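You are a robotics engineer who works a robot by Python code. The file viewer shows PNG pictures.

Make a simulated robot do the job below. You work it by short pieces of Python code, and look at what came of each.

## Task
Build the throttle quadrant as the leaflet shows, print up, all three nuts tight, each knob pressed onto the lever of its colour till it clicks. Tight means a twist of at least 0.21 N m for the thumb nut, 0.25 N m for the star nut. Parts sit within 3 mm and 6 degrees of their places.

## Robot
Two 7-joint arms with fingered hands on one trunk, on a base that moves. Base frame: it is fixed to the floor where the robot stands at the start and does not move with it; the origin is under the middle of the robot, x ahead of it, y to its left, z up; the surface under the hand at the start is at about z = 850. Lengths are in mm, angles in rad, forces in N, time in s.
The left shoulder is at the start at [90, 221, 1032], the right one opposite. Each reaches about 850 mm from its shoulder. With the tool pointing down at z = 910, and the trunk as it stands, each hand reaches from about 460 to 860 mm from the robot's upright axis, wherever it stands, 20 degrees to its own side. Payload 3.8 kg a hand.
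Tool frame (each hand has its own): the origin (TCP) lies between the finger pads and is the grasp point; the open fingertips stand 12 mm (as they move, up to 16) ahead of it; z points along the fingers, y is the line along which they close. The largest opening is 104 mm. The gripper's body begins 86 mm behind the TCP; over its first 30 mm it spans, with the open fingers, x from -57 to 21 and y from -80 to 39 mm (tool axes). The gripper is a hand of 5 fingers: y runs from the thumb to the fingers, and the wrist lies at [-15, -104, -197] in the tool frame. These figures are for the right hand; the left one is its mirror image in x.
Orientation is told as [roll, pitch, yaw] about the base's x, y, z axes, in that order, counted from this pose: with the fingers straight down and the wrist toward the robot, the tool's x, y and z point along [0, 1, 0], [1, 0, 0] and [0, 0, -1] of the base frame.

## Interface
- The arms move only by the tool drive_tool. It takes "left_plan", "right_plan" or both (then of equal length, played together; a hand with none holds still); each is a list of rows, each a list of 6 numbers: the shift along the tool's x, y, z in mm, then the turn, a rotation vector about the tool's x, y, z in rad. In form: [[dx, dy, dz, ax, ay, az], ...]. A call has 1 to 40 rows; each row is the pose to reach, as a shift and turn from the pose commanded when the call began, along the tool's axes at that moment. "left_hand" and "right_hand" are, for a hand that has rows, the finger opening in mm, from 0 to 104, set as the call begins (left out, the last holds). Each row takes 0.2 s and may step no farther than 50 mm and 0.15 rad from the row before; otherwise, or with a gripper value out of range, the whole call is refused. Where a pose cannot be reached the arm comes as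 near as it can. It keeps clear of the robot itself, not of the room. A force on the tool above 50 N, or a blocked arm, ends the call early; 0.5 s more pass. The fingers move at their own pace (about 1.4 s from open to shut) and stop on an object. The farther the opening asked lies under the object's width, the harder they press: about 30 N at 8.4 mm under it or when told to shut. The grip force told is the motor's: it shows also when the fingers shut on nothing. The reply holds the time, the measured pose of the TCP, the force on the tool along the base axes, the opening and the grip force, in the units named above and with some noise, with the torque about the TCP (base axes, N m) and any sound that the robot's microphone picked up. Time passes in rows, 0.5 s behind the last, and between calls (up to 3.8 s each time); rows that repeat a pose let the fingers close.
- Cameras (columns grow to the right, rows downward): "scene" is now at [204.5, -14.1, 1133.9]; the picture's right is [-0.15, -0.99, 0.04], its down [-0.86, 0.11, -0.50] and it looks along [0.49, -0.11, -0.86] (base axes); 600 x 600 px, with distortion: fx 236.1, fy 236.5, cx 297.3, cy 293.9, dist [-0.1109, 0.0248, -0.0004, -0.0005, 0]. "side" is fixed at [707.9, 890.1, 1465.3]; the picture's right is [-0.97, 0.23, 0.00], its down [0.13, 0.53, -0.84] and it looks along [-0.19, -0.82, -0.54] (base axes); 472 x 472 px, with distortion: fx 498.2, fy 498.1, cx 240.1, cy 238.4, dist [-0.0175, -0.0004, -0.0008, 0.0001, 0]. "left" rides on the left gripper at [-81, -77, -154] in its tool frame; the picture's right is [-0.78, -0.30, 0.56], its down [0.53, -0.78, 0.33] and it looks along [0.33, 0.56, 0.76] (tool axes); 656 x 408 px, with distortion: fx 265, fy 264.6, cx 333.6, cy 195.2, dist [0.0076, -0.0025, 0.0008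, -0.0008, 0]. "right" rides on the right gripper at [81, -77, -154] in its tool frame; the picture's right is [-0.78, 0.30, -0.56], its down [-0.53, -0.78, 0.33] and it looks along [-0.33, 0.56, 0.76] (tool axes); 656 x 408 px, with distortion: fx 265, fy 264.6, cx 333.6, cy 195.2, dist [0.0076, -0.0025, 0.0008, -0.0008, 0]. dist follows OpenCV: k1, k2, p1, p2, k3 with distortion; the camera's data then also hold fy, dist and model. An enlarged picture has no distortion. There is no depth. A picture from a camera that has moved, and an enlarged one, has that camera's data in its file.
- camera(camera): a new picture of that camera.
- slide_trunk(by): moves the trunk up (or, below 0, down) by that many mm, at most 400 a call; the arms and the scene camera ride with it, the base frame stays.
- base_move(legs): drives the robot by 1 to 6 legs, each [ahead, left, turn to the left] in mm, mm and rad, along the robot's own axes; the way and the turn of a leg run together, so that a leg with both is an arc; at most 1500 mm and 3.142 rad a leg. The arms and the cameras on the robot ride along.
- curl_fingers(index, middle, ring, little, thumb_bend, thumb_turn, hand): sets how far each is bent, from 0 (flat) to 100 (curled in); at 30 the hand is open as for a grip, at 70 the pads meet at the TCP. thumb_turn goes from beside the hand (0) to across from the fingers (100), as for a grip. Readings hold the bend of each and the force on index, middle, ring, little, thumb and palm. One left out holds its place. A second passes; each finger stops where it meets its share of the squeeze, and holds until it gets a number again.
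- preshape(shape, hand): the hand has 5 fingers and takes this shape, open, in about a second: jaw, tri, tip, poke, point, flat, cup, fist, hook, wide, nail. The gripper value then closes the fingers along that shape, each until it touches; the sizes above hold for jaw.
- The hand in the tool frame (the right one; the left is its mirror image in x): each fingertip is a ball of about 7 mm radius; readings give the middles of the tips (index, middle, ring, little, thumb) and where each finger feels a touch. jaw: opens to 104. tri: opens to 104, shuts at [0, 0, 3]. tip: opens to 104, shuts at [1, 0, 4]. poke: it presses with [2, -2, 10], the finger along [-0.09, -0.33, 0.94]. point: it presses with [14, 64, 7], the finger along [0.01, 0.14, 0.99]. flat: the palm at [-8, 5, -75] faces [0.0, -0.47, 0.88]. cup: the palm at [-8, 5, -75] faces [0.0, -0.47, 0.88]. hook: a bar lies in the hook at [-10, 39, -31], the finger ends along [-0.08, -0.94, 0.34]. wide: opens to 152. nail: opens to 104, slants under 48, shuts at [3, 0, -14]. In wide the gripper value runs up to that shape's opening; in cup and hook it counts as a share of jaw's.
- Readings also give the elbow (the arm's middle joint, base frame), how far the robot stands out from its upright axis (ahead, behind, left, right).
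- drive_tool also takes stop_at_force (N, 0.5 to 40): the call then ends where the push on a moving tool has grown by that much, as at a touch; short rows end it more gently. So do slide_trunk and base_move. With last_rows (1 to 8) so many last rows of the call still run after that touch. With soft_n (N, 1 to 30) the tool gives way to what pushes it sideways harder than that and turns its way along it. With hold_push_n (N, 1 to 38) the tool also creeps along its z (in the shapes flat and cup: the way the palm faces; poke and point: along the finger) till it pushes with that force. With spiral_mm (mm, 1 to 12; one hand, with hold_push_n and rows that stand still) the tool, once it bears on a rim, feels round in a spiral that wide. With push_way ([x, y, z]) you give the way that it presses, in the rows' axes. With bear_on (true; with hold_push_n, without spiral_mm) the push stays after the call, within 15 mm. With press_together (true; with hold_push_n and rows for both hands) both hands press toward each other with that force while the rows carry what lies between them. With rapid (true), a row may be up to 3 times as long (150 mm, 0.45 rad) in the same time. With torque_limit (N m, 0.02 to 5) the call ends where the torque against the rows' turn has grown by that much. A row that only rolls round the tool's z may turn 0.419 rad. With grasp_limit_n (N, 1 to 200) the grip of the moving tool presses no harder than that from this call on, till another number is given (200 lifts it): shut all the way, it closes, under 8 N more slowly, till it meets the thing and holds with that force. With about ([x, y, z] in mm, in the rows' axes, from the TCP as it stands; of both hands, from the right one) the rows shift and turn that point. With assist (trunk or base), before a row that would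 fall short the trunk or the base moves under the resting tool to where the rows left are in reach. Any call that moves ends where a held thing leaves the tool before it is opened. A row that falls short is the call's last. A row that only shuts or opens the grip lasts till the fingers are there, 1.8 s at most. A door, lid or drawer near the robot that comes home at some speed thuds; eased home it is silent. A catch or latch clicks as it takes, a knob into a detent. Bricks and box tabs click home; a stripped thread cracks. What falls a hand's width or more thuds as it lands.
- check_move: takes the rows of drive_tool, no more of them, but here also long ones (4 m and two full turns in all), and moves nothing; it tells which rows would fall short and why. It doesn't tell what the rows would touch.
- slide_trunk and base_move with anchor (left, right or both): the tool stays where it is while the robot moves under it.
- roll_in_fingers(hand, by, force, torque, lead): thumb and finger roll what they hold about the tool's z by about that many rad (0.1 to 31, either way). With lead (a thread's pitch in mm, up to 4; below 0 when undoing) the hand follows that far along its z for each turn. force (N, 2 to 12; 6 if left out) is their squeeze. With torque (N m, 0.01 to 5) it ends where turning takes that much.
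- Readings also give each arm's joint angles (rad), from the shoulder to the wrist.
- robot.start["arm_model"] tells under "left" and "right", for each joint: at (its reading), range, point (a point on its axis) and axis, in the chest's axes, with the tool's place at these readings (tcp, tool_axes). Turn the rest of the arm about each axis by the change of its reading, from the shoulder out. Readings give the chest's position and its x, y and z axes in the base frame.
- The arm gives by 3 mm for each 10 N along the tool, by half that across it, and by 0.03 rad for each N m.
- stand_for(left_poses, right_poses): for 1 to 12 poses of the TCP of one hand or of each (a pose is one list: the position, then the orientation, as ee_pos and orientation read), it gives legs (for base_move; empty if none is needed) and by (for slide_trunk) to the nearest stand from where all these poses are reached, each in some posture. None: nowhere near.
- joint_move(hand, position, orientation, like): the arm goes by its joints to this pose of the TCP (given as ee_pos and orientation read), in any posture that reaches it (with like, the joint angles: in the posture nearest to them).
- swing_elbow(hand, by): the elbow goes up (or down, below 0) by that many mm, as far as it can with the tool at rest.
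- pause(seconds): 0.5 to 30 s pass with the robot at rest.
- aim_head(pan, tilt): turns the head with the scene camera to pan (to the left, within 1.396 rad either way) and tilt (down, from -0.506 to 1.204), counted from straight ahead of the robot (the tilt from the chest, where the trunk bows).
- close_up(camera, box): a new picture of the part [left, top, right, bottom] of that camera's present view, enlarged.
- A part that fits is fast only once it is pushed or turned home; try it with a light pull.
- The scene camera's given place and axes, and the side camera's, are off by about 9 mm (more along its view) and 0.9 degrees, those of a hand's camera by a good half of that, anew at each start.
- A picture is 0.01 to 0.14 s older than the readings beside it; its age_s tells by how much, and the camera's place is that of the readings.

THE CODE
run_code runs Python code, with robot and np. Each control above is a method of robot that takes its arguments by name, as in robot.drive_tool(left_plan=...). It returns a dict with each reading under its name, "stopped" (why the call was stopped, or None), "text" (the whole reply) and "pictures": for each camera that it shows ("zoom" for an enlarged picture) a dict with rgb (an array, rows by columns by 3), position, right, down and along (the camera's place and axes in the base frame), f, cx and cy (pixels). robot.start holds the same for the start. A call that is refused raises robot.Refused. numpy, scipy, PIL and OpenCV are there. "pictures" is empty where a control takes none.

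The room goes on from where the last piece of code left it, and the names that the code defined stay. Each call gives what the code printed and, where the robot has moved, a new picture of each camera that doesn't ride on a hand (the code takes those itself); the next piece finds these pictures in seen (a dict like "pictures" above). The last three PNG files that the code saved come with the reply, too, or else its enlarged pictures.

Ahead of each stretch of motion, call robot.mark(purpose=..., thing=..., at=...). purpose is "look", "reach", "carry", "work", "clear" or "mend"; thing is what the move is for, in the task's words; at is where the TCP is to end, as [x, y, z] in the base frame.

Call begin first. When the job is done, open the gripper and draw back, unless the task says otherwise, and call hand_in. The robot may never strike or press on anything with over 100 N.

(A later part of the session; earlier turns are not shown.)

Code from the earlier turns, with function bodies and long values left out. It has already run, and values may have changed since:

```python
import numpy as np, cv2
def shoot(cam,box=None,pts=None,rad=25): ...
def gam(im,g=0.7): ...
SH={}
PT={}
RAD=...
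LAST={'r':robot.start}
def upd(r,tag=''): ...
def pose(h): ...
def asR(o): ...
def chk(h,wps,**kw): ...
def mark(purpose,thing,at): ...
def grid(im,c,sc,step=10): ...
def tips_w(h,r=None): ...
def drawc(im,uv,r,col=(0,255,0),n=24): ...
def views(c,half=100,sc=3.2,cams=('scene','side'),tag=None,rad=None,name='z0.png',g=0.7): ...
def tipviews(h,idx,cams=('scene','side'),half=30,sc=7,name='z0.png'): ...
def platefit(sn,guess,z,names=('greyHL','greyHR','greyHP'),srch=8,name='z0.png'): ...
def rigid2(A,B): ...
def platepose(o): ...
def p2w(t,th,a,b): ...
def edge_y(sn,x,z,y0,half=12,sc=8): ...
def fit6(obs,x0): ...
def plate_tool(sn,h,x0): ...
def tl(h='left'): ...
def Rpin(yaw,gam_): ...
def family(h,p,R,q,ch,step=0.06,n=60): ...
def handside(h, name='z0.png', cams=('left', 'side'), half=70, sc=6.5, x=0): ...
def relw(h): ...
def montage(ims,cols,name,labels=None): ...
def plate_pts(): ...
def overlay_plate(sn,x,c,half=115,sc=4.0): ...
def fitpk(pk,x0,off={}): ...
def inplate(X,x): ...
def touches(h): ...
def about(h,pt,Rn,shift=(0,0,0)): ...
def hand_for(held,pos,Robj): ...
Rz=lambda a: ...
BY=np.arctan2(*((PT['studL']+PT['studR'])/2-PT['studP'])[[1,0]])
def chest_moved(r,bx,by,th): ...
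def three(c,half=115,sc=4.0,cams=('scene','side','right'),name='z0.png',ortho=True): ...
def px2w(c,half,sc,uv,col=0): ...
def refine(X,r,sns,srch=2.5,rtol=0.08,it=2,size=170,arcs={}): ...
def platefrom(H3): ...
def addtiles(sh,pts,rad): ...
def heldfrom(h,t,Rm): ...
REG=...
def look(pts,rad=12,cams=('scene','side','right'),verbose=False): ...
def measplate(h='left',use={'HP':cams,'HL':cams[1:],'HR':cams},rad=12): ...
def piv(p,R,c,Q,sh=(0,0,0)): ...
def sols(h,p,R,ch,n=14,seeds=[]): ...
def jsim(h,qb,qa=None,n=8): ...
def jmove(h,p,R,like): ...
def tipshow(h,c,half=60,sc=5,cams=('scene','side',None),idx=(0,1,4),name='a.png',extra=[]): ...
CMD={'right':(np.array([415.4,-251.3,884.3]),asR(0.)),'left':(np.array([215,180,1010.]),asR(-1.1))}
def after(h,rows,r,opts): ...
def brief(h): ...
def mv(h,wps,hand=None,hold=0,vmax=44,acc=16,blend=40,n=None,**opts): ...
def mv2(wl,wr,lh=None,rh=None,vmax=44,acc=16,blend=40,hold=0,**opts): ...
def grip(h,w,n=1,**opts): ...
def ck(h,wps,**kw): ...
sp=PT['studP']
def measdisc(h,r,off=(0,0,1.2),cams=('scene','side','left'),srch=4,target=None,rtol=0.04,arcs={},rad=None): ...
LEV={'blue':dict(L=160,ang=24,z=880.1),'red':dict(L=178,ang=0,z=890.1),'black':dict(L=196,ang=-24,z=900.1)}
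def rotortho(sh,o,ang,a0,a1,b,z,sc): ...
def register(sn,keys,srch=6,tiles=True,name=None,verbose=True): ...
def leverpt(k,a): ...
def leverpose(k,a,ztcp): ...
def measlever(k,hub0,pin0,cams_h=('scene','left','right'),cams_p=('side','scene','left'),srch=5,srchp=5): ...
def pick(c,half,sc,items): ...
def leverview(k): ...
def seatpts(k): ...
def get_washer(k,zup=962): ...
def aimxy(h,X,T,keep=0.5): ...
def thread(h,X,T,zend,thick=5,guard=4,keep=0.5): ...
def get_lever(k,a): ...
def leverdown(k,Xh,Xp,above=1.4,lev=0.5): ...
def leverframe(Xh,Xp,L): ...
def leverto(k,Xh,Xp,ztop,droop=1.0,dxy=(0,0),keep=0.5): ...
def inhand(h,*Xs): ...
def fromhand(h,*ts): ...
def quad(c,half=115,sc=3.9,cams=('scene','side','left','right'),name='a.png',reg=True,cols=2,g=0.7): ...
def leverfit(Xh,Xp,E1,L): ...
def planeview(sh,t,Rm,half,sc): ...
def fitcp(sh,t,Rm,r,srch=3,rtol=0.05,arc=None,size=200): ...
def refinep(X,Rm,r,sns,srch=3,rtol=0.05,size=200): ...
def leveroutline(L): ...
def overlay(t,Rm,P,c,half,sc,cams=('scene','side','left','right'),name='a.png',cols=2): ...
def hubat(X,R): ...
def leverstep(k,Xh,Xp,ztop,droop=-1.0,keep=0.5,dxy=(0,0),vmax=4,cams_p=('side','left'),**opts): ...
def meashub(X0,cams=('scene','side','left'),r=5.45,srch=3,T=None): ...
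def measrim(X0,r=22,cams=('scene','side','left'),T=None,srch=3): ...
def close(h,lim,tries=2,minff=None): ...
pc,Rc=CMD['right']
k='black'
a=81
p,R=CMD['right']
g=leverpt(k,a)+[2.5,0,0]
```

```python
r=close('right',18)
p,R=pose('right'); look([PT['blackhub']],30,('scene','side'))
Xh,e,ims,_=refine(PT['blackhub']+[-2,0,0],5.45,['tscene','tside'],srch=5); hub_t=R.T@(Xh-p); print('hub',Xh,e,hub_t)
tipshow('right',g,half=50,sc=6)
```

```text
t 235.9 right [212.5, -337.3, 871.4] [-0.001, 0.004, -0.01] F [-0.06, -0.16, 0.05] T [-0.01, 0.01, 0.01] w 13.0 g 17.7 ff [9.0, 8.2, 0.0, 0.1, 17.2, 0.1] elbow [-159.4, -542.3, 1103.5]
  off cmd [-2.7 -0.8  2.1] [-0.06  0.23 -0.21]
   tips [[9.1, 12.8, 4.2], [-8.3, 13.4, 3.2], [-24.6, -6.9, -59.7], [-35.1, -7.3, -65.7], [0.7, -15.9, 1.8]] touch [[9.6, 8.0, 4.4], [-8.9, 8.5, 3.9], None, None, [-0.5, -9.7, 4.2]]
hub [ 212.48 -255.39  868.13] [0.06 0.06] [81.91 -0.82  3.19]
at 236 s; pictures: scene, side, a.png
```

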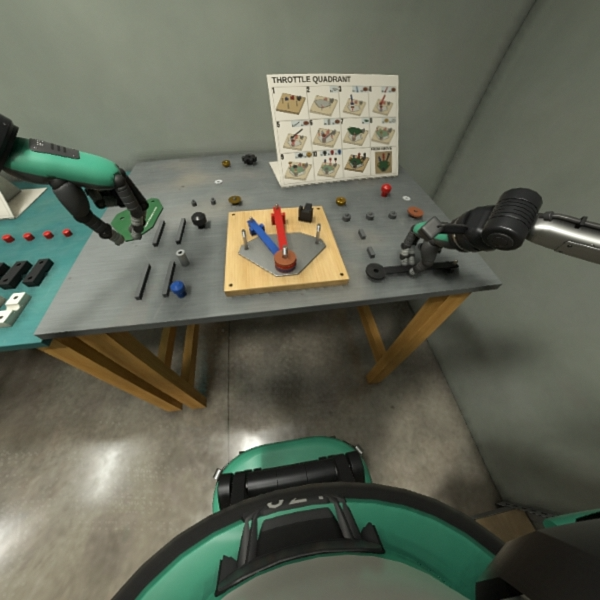

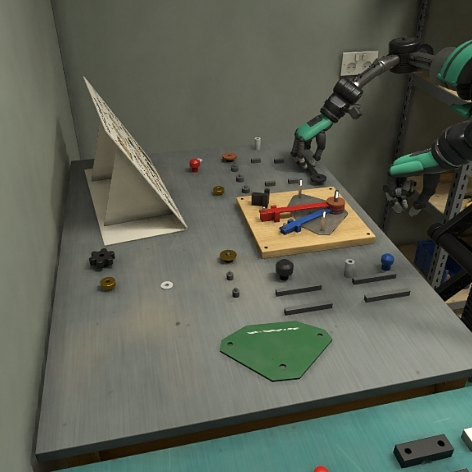

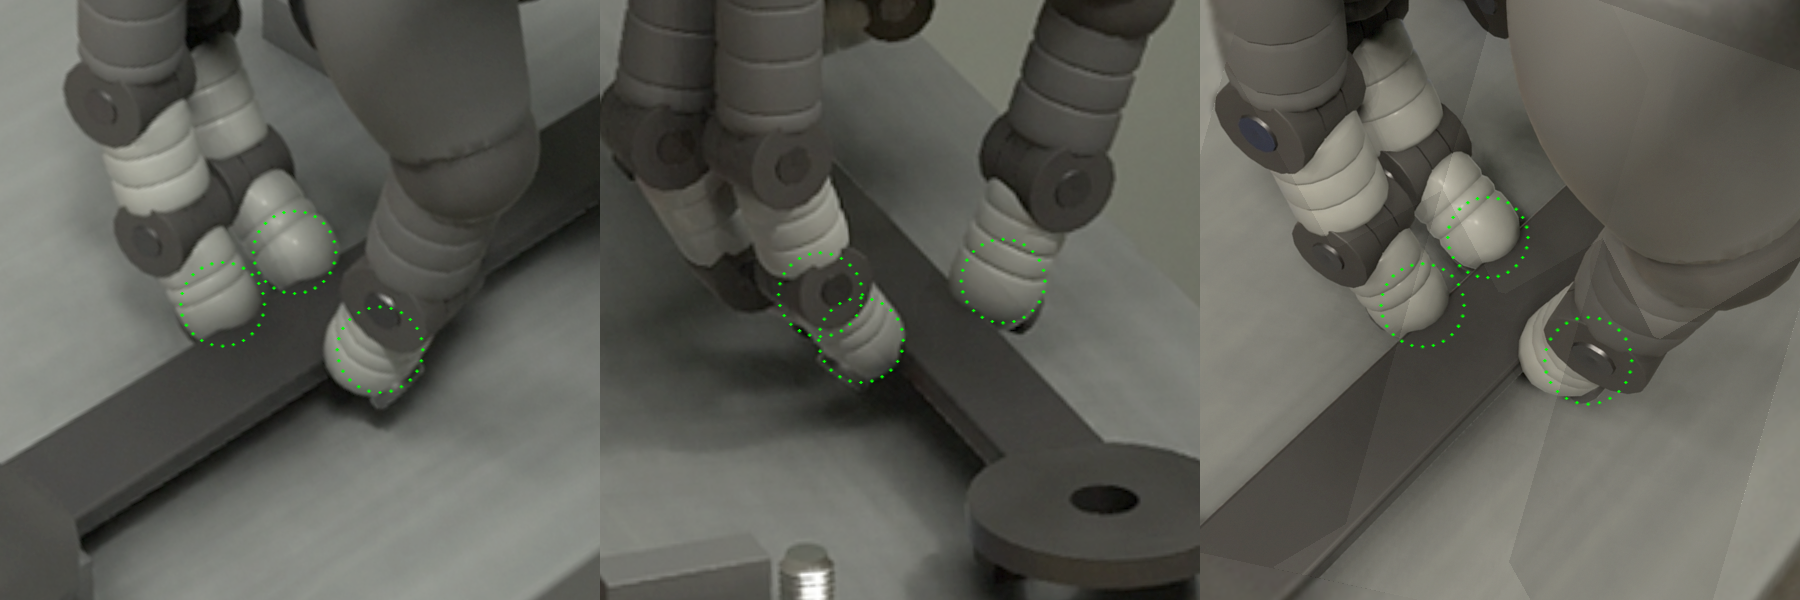

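```python
def truepose(h,sn=None):
    sh=SH[sn or 't'+h]; e=sh.err.copy(); o1,R1=sh.pose(); sh.err=np.zeros(6); o0,R0_=sh.pose(); sh.err=e
    p,R=pose(h); Q=R1@R0_.T; return o1+Q@(p-o0),Q@R
PT['blackhub_now']=Xh; RAD['blackhub_now']=5.45
register('tright',['studP','studL','studR','NR','NL','FR','FL','blackhub_now'],verbose=True,name='b.png')
pt,Rt=truepose('right'); print(pt,pose('right')[0],CMD['right'][0],'hub in tool',Rt.T@(Xh-pt))
```

```text
tright err [-0.52  1.84 -0.63] [-0.11 -0.05 -0.02] {'NR': (2.3, 0.0), 'blackhub_now': (2.4, 0.1)}
[ 210.19 -337.69  870.84] [ 212.5 -337.3  871.4] [ 215.18 -336.46  869.3 ] hub in tool [82.32  1.44  2.62]
at 236 s; pictures: b.png
```

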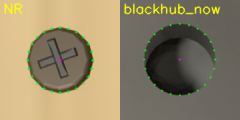

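```python
pc,Rc=CMD['right']
rows=[[0.]*6,[0,0,1.,0,0,0],[0,0,2.,0,0,0]]
r=upd(robot.drive_tool(right_plan=rows,right_hand=0.,grasp_limit_n=2)); brief('right'); after('right',rows,r,{})
r=close('right',18)
p,R=pose('right'); look([PT['blackhub']],30,('scene','side'))
Xh,e,ims,_=refine(Xh,5.45,['tscene','tside'],srch=3); hub_t=R.T@(Xh-p); print('hub',Xh,e,hub_t)
tipshow('right',g,half=50,sc=6)
```

```text
t 237.0 right [213.7, -337.1, 869.3] [-0.001, 0.002, -0.01] F [-0.9, -0.3, 3.2] T [0.01, 0.0, 0.03] w 12.8 g 2.0 ff [1.9, 1.9, 0.1, 0.0, 4.1, 0.1] elbow [-159.4, -542.3, 1103.5]
  off cmd [-1.5 -0.6  2. ] [-0.06  0.12 -0.21]
t 237.7 right [213.6, -336.9, 868.8] [-0.001, 0.002, -0.01] F [0.04, 0.03, 1.52] T [-0.01, -0.03, 0.04] w 12.5 g 18.2 ff [8.3, 7.9, 0.1, 0.0, 16.3, 0.0] elbow [-159.4, -542.3, 1103.5]
  off cmd [-1.6 -0.4  1.5] [-0.06  0.12 -0.21]
   tips [[8.9, 12.2, 4.1], [-9.2, 11.8, 3.0], [-25.0, -4.6, -63.4], [-36.5, -7.5, -68.9], [-0.3, -15.0, 3.1]] touch [[9.7, 7.6, 4.5], [-8.8, 8.7, 2.7], None, None, [0.1, -9.8, 3.4]]
hub [ 212.54 -255.35  867.95] [0.08 0.08] [81.54 -1.87  0.77]
at 238 s; pictures: scene, side, a.png
```

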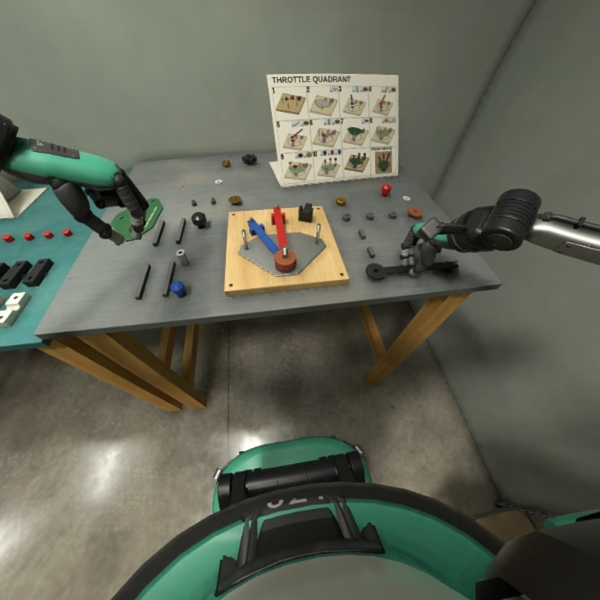

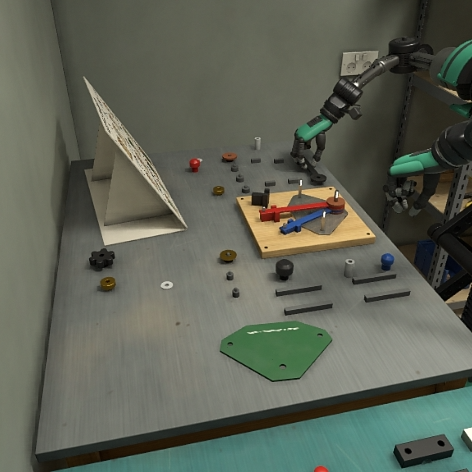

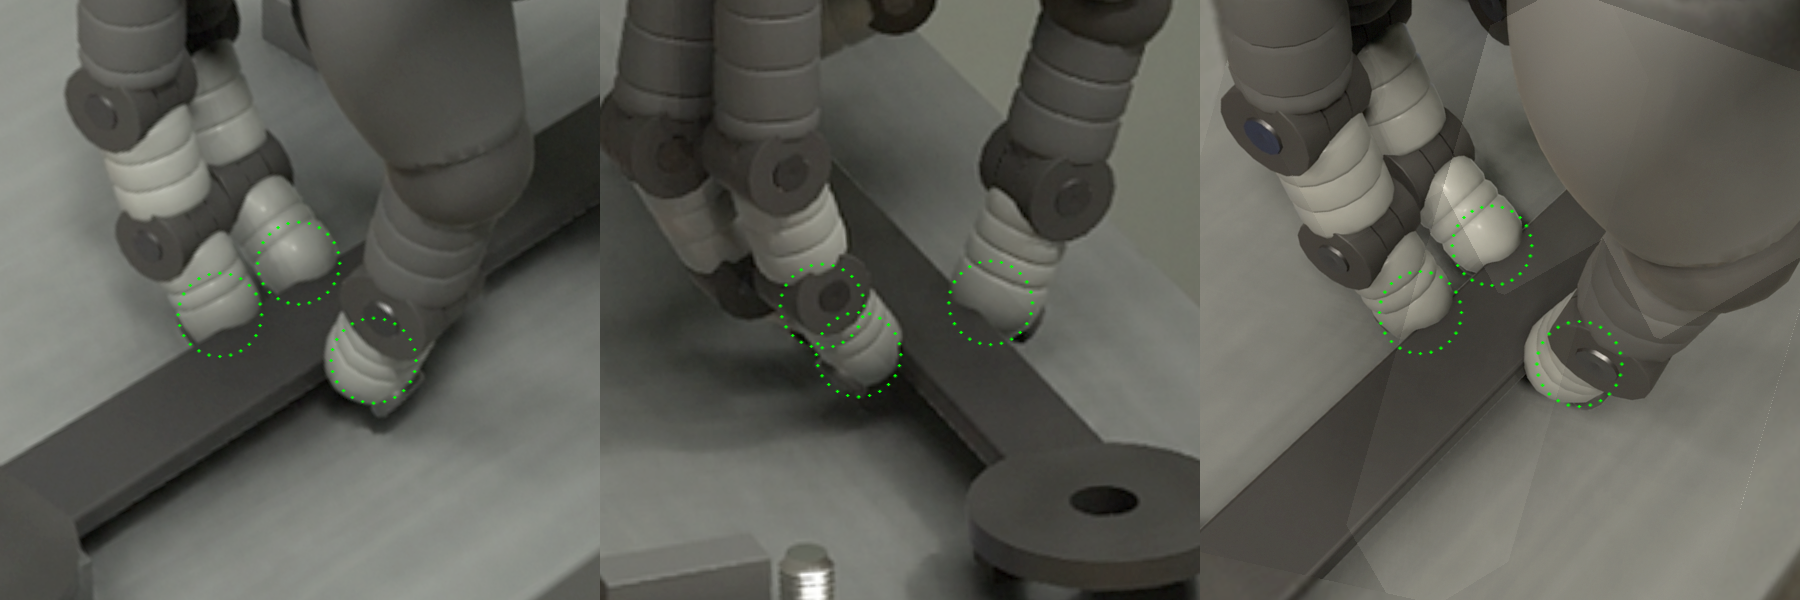

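```python
hub_t=np.array([81.6,-1.5,1.0]); k='black'
yaw=np.radians(LEV[k]['ang'])+BY+np.pi/2; Rh=asR(yaw); ph=np.r_[sp[:2],938.5]-Rh@hub_t
mark('carry','black lever',np.r_[ph[:2],907])
pc,_=CMD['right']
mv('right',[(pc+[0,0,38],BY,0.7),([240,-270,964],0.25),(ph+[0,-8,24],yaw-0.03),(ph,Rh,0.4)],blend=30,vmax=36,acc=10)
print(LAST['r']['right_touch'])
hub0,pin0=fromhand('right',hub_t,hub_t+[-196,0,-12])
look([hub0,pin0],28,('scene','side','left','right'))
montage([gam(SH['t'+c].facing(X,30,6)[0],0.55) for X in (hub0,pin0) for c in ('scene','side','left','right')],4,'a.png')
```

```text
t 241.4 right [318.8, -98.7, 939.9] [-0.003, 0.005, 1.142] F [0.4, 0.3, -0.4] T [-0.01, 0.05, -0.01] w 11.7 g 18.4 ff [9.0, 8.2, 0.0, 0.1, 17.2, 0.0] elbow [48.4, -405.2, 1056.3]
  off cmd [-0.5 -0.6  0.4] [-0.33 -0.04 -0.2 ]
[[9.4, 8.5, 4.2], [-9.3, 6.8, 4.1], None, None, [-0.3, -10.7, 2.5]]
at 241 s; pictures: scene, side, a.png
```

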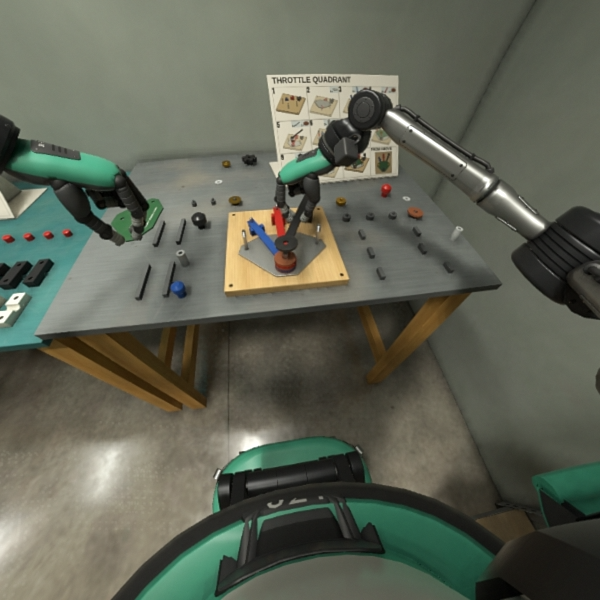

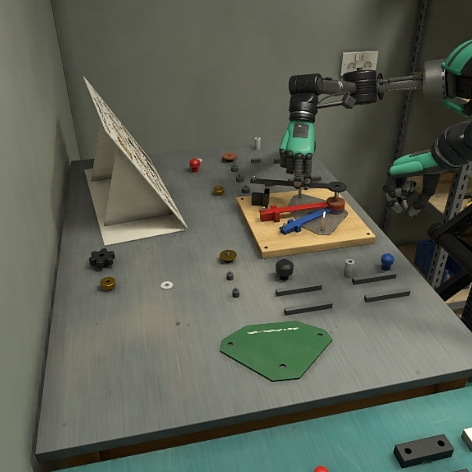

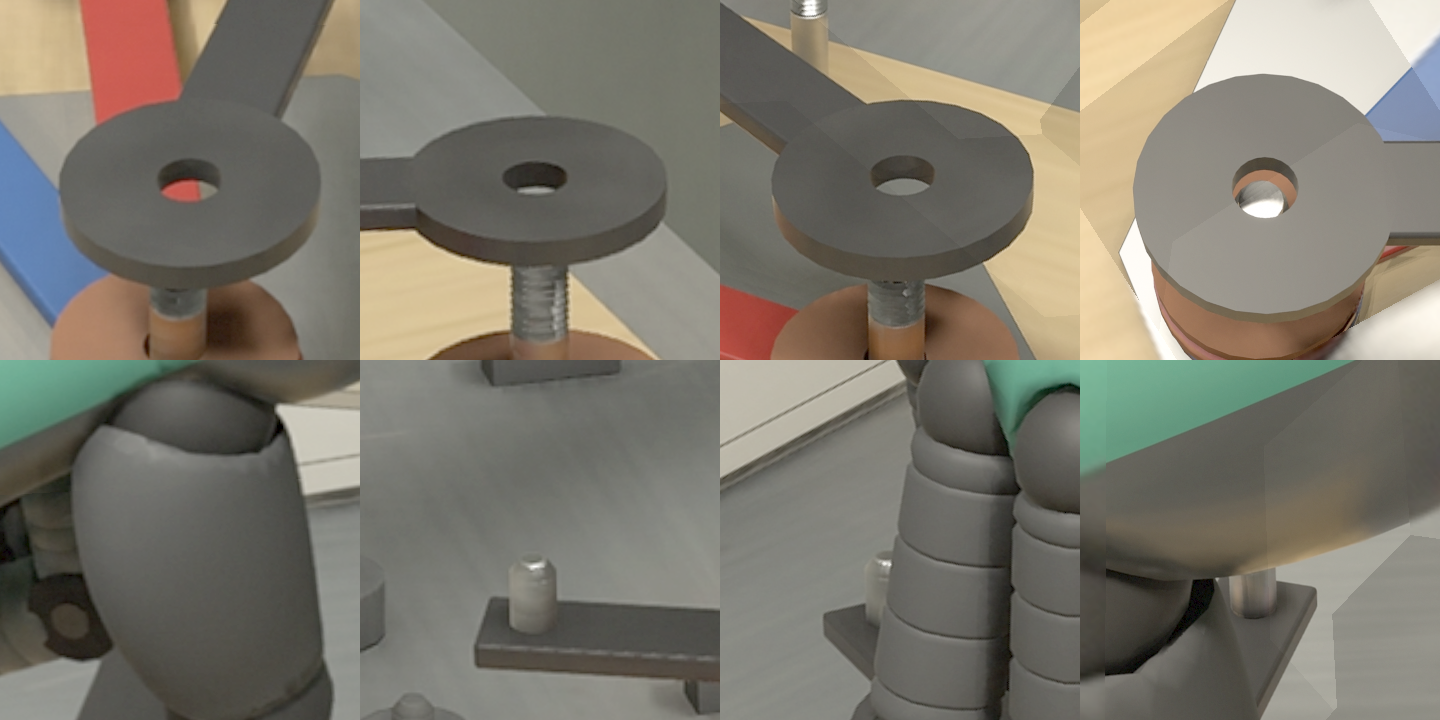

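```python
EL,e1=pick(pin0,30,6,[('tside',(476,645)),('tleft',(824,612))]); ER,e2=pick(pin0,30,6,[('tside',(489,598)),('tright',(1316,588))]); Xp,e3=pick(pin0,30,6,[('tside',(533,558)),('tleft',(884,555))])
Xh,e,i1,_=refine(hub0,5.45,['tscene','tside','tleft','tright'],srch=3,rtol=0.04,size=240); montage(i1,4,'a.png')
print(Xh,e,'off',Xh-sp); print(EL,e1,ER,e2,Xp,e3)
an=np.radians(-24)+BY
for X in(EL,ER,Xp): print((Rz(-an)@(X-Xh)).round(1))
```

```text
[244.2  -67.7  938.46] [0.13 0.06 0.12 0.07] off [-0.15 -1.92 10.4 ]
[ 434.63 -142.21  935.82] [0.01 0.01] [ 428.13 -158.13  936.08] [0.05 0.05] [ 423.84 -145.57  948.78] [0.17 0.17]
[204.2  10.7  -2.6]
[204.9  -6.5  -2.4]
[195.8   3.2  10.3]
at 241 s; pictures: a.png
```

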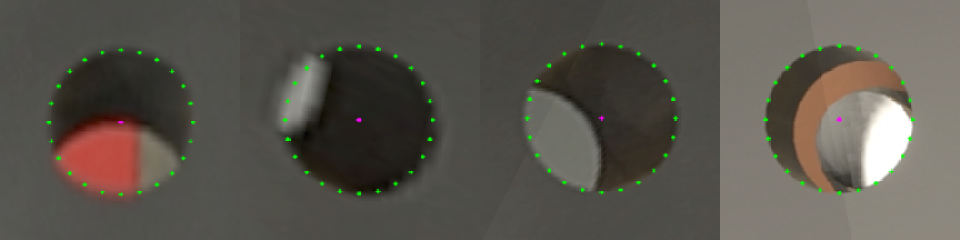

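```python
Xp=Xh+Rz(an)@np.array([196,2.1,10.0]); ts=inhand('right',Xh,Xp)
w=leverto('black',Xh,Xp,934.2,droop=0.0,keep=0.7)
mv('right',[w],vmax=3,acc=3)
Xh=meashub(fromhand('right',*ts)[0])
```

```text
t 242.5 right [319.1, -97.6, 936.2] [-0.013, 0.003, 1.131] F [-0.4, 1.0, -1.0] T [-0.02, 0.0, 0.01] w 11.7 g 17.6 ff [9.1, 8.2, 0.0, 0.0, 17.3, 0.0] elbow [46.4, -408.3, 1054.0]
  off cmd [ 0.2 -0.5 -0. ] [-0.23 -0.07 -0.16]
hub [242.96 -65.29 933.95] [0.06 0.06 0.09] off [-1.38  0.49  5.89] vs rigid [-1.9  0.5 -0. ]
at 242 s; pictures: scene, side, a.png
```

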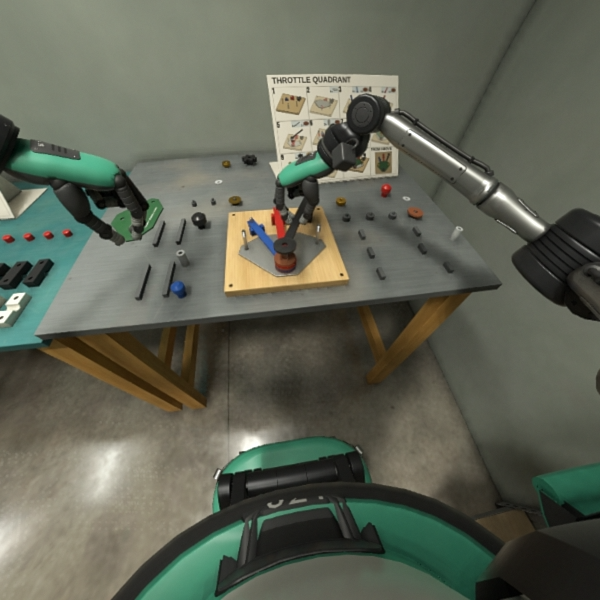

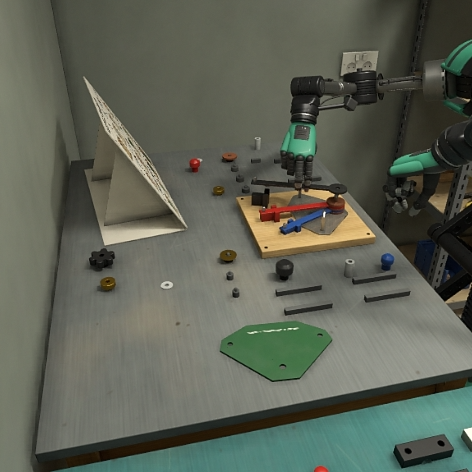

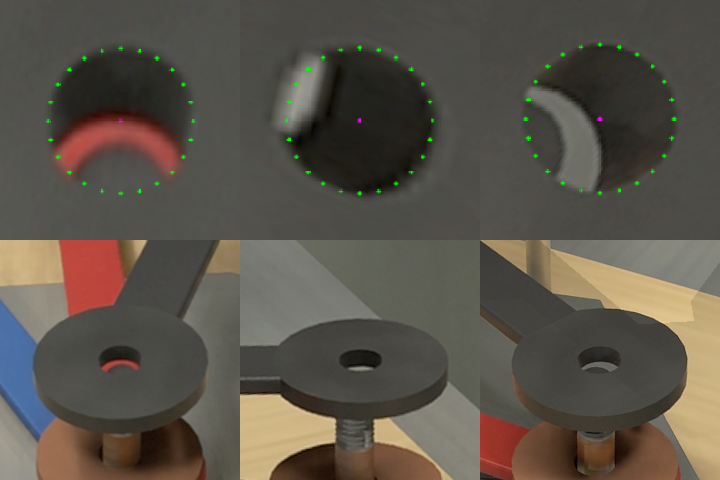

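```python
def nudge(h,d,n=None,**opts):
    pc,Rc=CMD[h]; return mv(h,[(pc+np.array(d,float),Rc)],vmax=opts.pop('vmax',2.5),acc=3,n=n,**opts)
nudge('right',[1.05,-0.35,-0.3])
Xh=meashub(Xh+[1.05,-0.35,-0.3])
```

```text
t 243.1 right [321.0, -99.0, 936.4] [-0.011, 0.003, 1.131] F [-0.6, 0.5, -0.7] T [-0.01, 0.01, -0.02] w 11.7 g 17.6 ff [9.0, 8.3, 0.0, 0.0, 17.3, 0.1] elbow [43.2, -405.9, 1055.2]
  off cmd [ 1.  -1.5  0.5] [-0.18  0.03 -0.16]
hub [244.47 -65.51 934.54] [0.11 0.07 0.05] off [0.13 0.27 6.48] vs rigid [0.5 0.1 0.9]
at 243 s; pictures: scene, side, a.png
```

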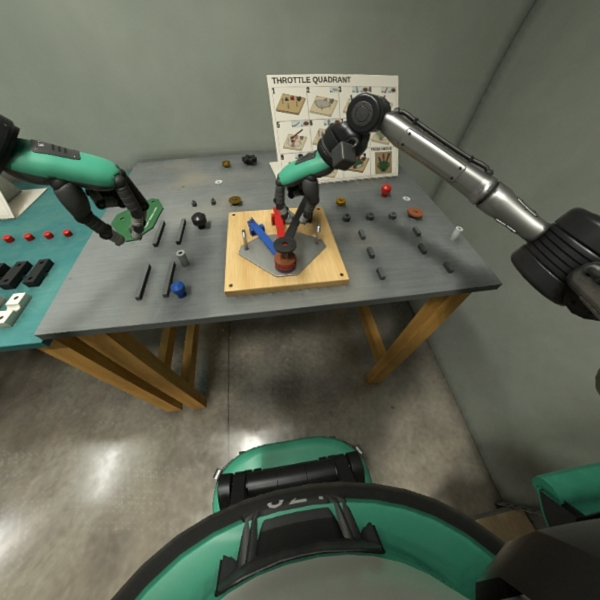

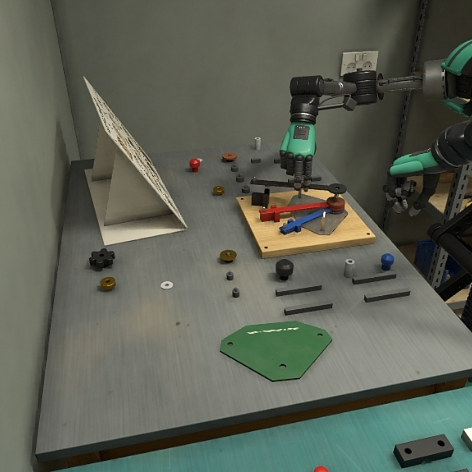

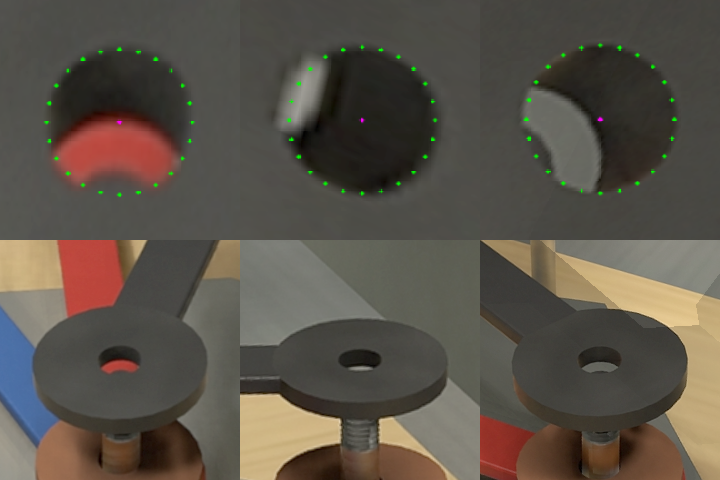

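```python
nudge('right',[0.1,-0.15,-5.0])
Xh=meashub(Xh+[0,0,-5])
```

```text
t 243.9 right [321.1, -98.5, 931.9] [-0.011, 0.003, 1.131] F [-0.8, 0.9, -1.3] T [0.0, 0.03, -0.04] w 11.7 g 17.7 ff [9.1, 8.2, 0.0, 0.1, 17.3, 0.0] elbow [45.5, -402.4, 1053.5]
  off cmd [ 1.  -0.9  1. ] [-0.18  0.03 -0.16]
hub [244.21 -65.21 928.94] [0.44 0.41 0.54] off [-0.13  0.57  0.88] vs rigid [-0.3  0.3 -0.6]
at 244 s; pictures: scene, side, a.png
```

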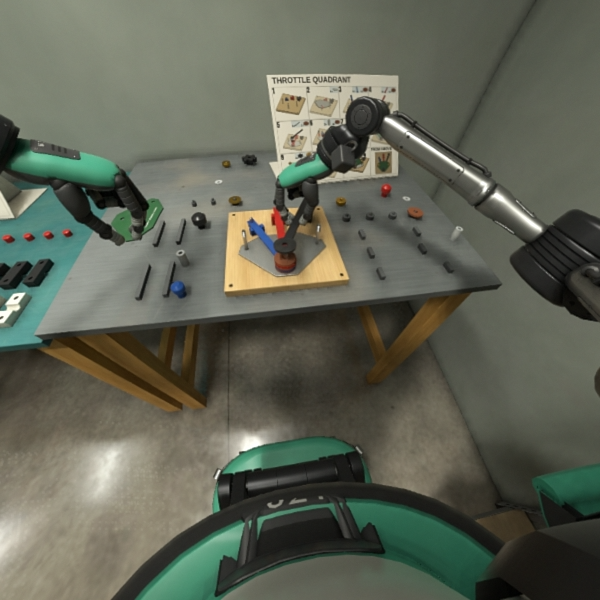

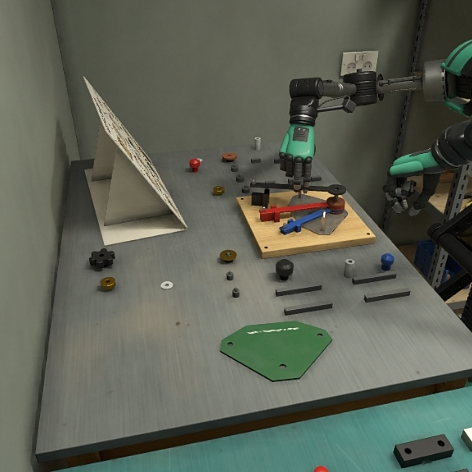

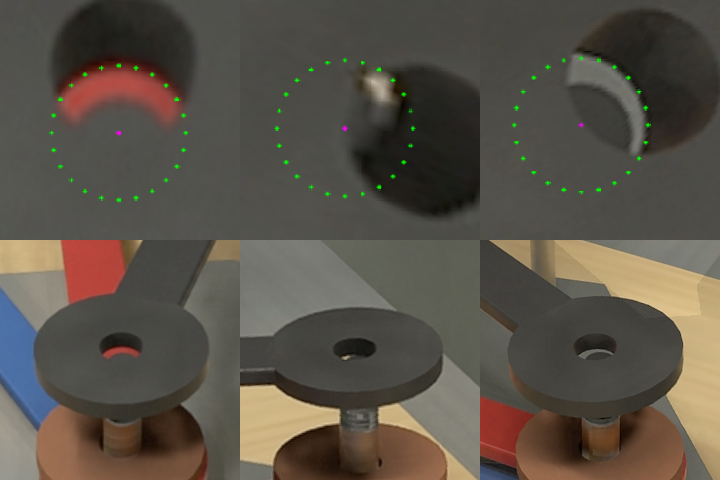

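```python
Xh,e,i1,_=refine(np.r_[sp[:2],933.4],5.45,['tscene','tside','tleft'],srch=2,rtol=0.04,size=300); print(Xh,e,Xh-sp)
X2,e,i2,_=refine(Xh,22,['tscene','tside','tleft'],srch=2,rtol=0.0,size=300); print(X2,e,X2-sp)
s=shoot('right',pts=[Xh],rad=30)
montage(i1+[gam(s.facing(Xh,12,12.5)[0],0.5)]+[gam(SH['t'+c].facing(Xh-[0,0,4],12,12.5)[0],0.5) for c in('scene','side','left')],4,'a.png')
print(LAST['r']['right_touch'])
```

```text
[245.59 -65.63 932.22] [0.11 0.06 0.15] [1.25 0.15 4.16]
[245.03 -65.7  932.34] [0.44 0.22 0.52] [0.68 0.08 4.28]
[[9.0, 7.3, 4.2], [-8.5, 7.7, 4.4], None, None, [-0.8, -9.7, 3.1]]
at 244 s; pictures: a.png
```

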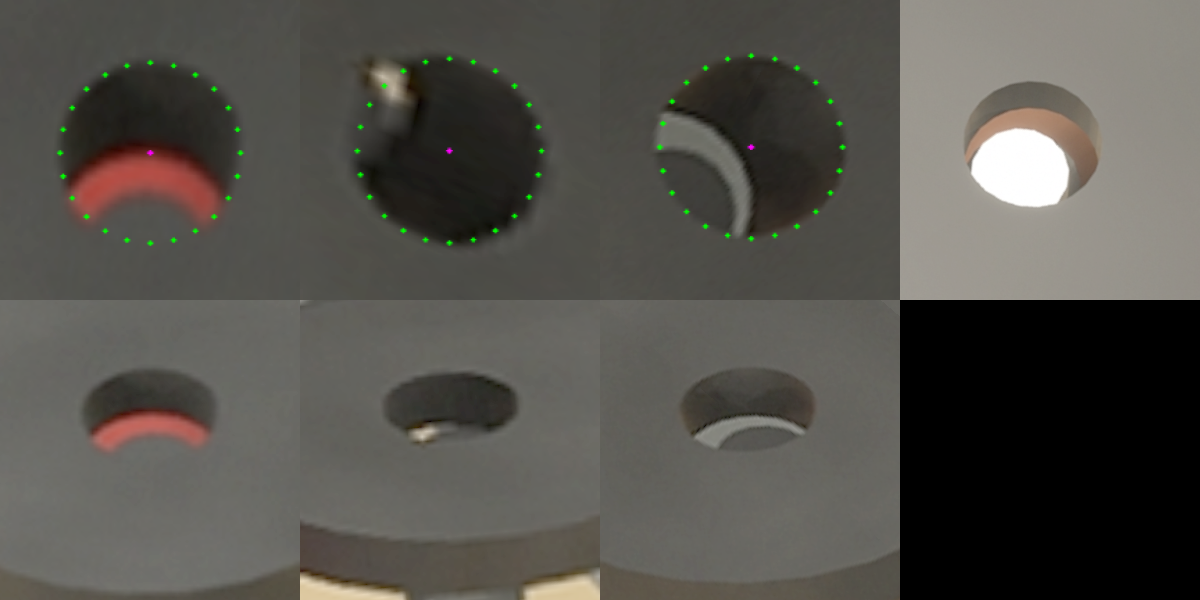

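```python
def meashub2(zs,cams=('scene','side','left'),r=5.45,R=22,T=None,xy=None):
    T=sp if T is None else T; xy=T[:2] if xy is None else xy
    look([np.r_[xy,np.mean(zs)]],R+12,cams); sns=['t'+c for c in cams]; out=[]
    for z in zs:
        X2,e2,i2,_=refine(np.r_[xy,z],R,sns,srch=2,rtol=0.0,size=200); X,e,i1,_=refine(X2,r,sns,srch=1.2,rtol=0.04,size=200); out.append((X,e,X2,e2,i1+i2)); print('z0',z,'hole',(X-T).round(2),e.round(2),'rim',(X2-T).round(2),e2.round(2))
    X,e,X2,e2,ims=min(out,key=lambda o:o[1].sum()+o[3].sum()*0.5)
    montage(ims+[gam(SH[s].facing(X,33.3,3)[0],0.55) for s in sns],len(cams),'a.png'); return X
nudge('right',[-1.0,-0.05,-0.3])
Xh=meashub2([932,929])
```

```text
t 244.4 right [320.6, -99.4, 931.1] [-0.011, 0.003, 1.131] F [-0.1, -0.5, -0.5] T [0.0, 0.02, 0.0] w 11.7 g 18.5 ff [9.1, 8.2, 0.0, 0.0, 17.3, 0.0] elbow [44.7, -405.8, 1054.7]
  off cmd [ 1.5 -1.7  0.5] [-0.18  0.03 -0.16]
z0 932 hole [ 0.4  -0.69  1.26] [0.09 0.09 0.12] rim [ 0.24 -0.46  1.75] [0.06 0.06 0.09]
z0 929 hole [ 0.42 -0.68  1.25] [0.08 0.1  0.12] rim [ 0.23 -0.47  1.75] [0.06 0.07 0.1 ]
at 244 s; pictures: scene, side, a.png
```

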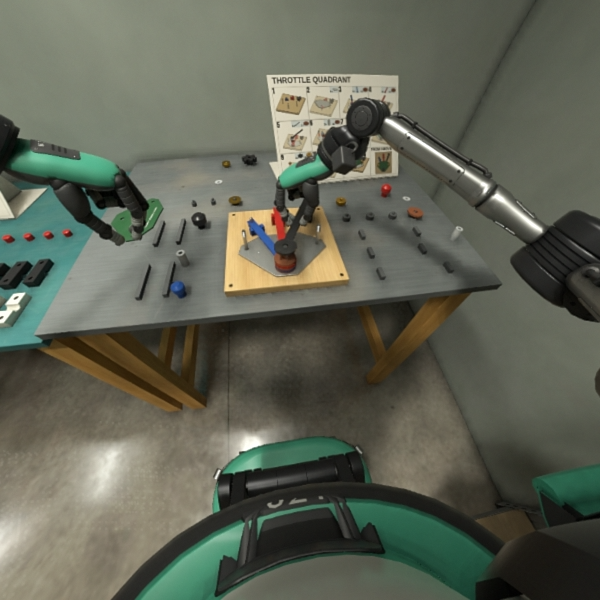

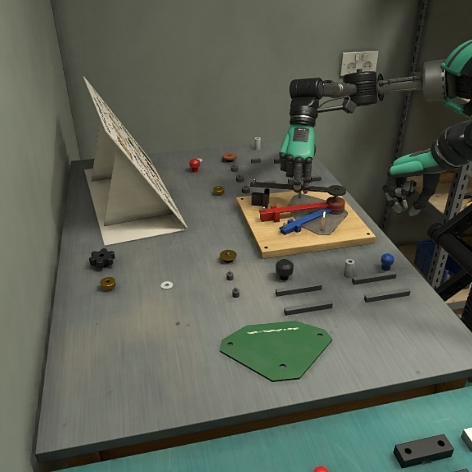

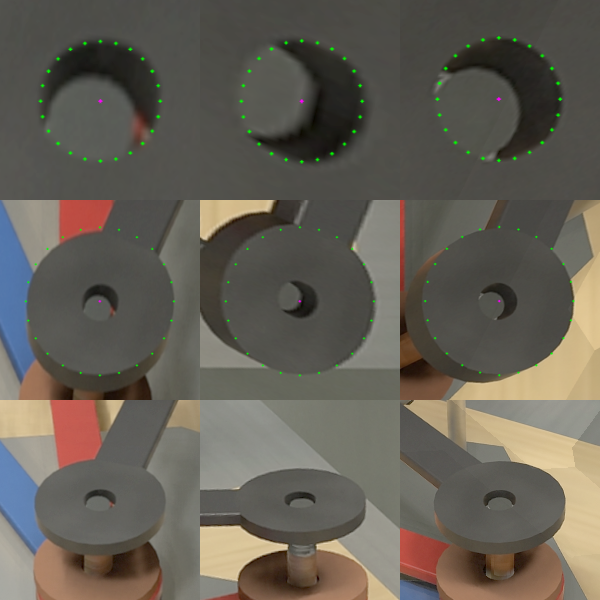

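```python
nudge('right',[-0.2,0.4,-11.5],vmax=4,stop_at_force=4); print(LAST['r']['right_touch'])
Xh,_=measrim(np.r_[sp[:2],917.8])
h_,e_,pin_,an=seatpts('black'); c=pin_+[0,0,4]
look([c,e_+[0,0,8]],32,('scene','side','left','right'))
montage([gam(SH['t'+cm].facing(c,40,5.5)[0],0.55) for cm in ('scene','side','left','right')],4,'a.png')
montage([gam(rotortho(SH[s],sp,an,120,210,28,916,7),0.8) for s in ['tscene','tside','tleft','tright']],4,'b.png')
```

```text
t 245.7 right [319.4, -99.9, 920.6] [-0.011, 0.003, 1.131] F [-0.2, -0.2, -0.3] T [-0.05, -0.01, -0.05] w 11.2 g 17.6 ff [9.3, 7.6, 0.0, 0.1, 16.9, 0.0] elbow [44.0, -408.3, 1048.3]
  off cmd [ 0.5 -2.6  1.5] [-0.18  0.03 -0.16]
[[8.4, 7.8, 3.8], [-8.7, 8.5, 4.2], None, None, [-0.1, -9.0, 2.8]]
rim [244.83 -66.05 918.65] [0.19 0.12 0.29] off [ 0.48 -0.27 -9.41] vs rigid [ 0.5 -0.3  0.8]
at 246 s; pictures: scene, side, a.png, b.png
```

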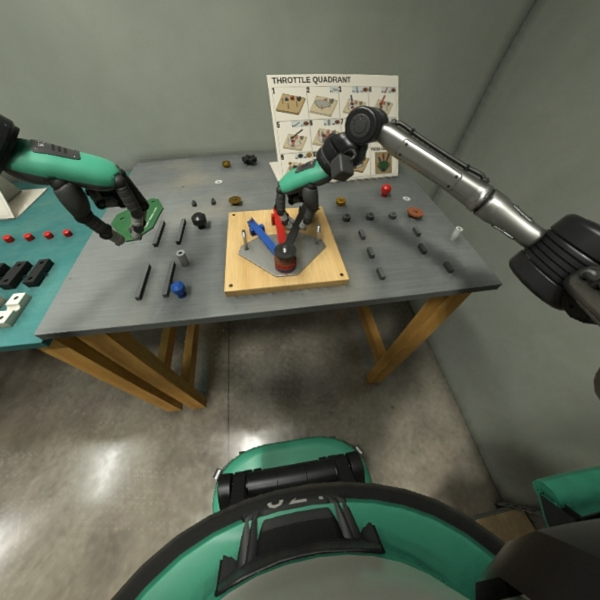

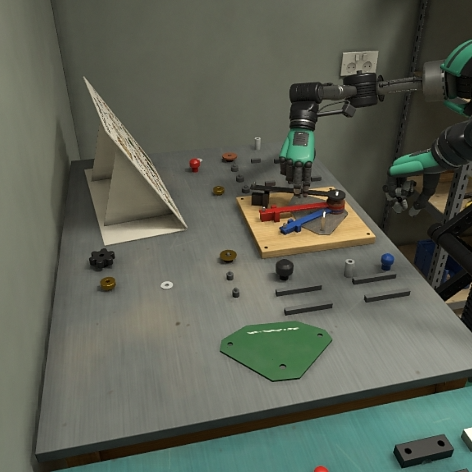

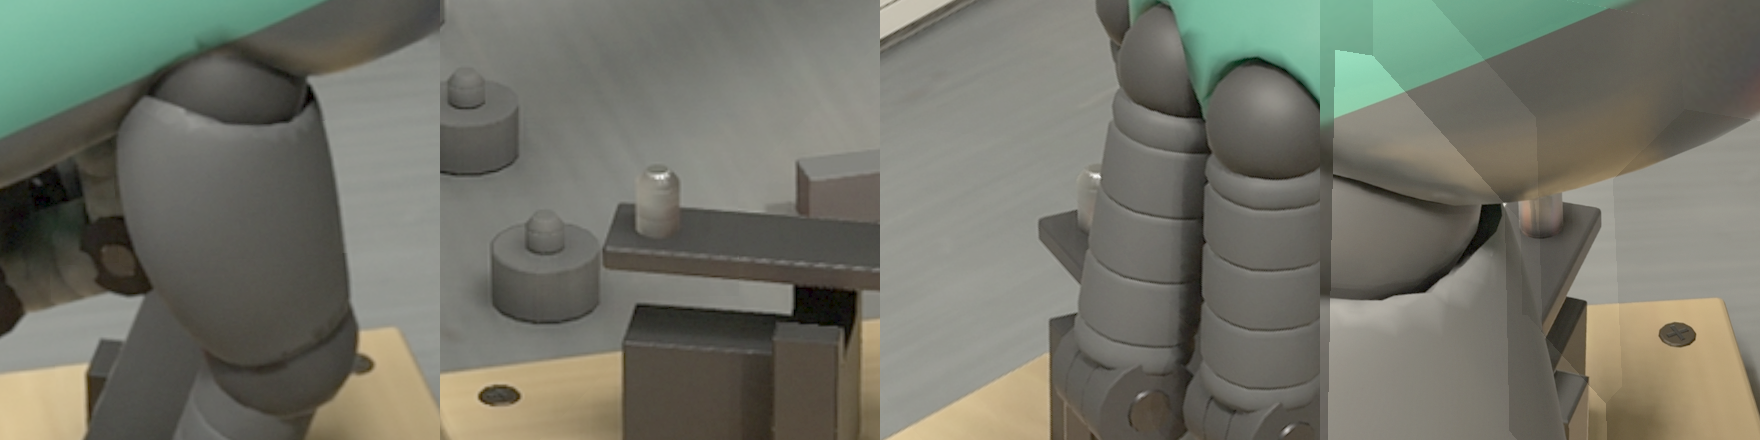

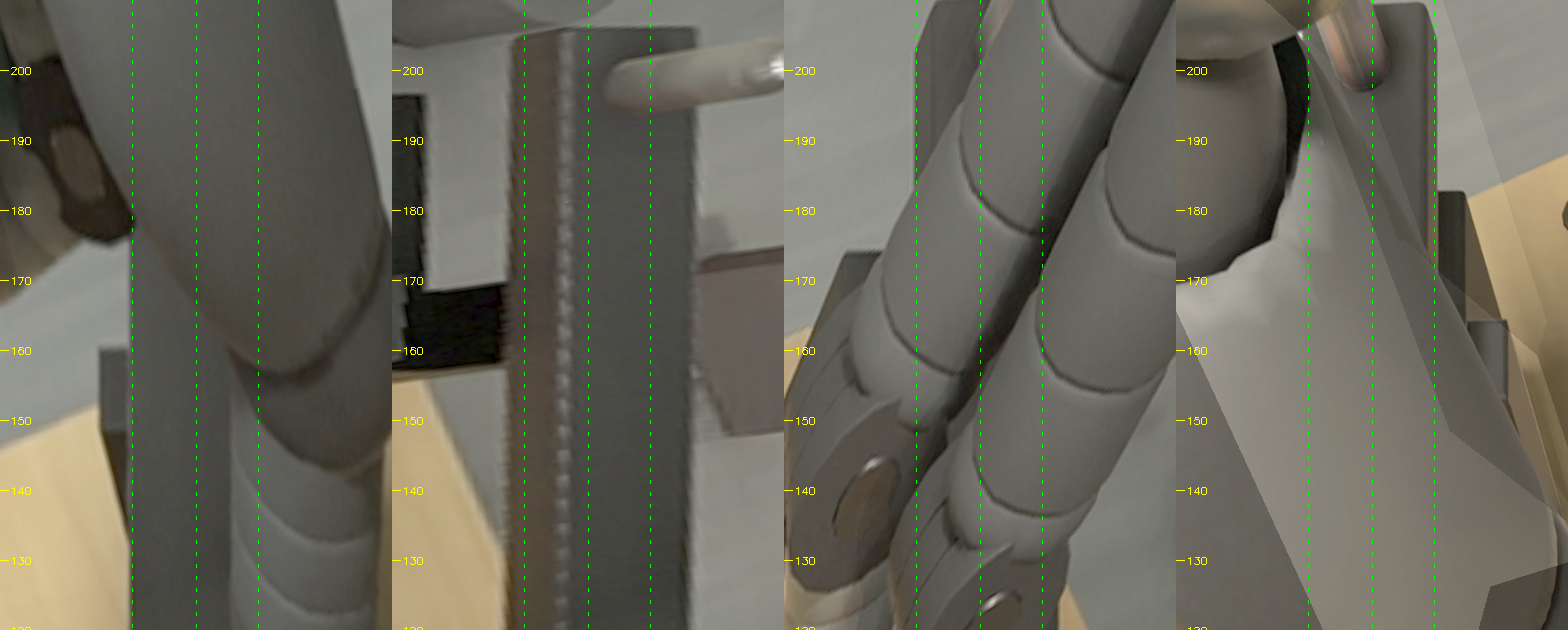

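```python
nudge('right',[-0.15,0.35,-12.3],vmax=4,stop_at_force=4); print(LAST['r']['right_touch'])
leverview('black')
```

```text
t 247.0 right [319.5, -98.8, 906.3] [-0.011, 0.003, 1.131] F [-0.5, -0.4, -0.3] T [-0.01, 0.01, -0.01] w 11.0 g 17.9 ff [9.4, 7.6, 0.1, 0.0, 16.9, 0.0] elbow [42.8, -406.8, 1040.7]
  off cmd [ 0.8 -1.9 -0.5] [-0.18  0.03 -0.16]
[[9.3, 7.4, 4.3], [-9.5, 7.6, 3.8], None, None, [0.2, -9.8, 3.1]]
at 247 s; pictures: scene, side, a.png
```

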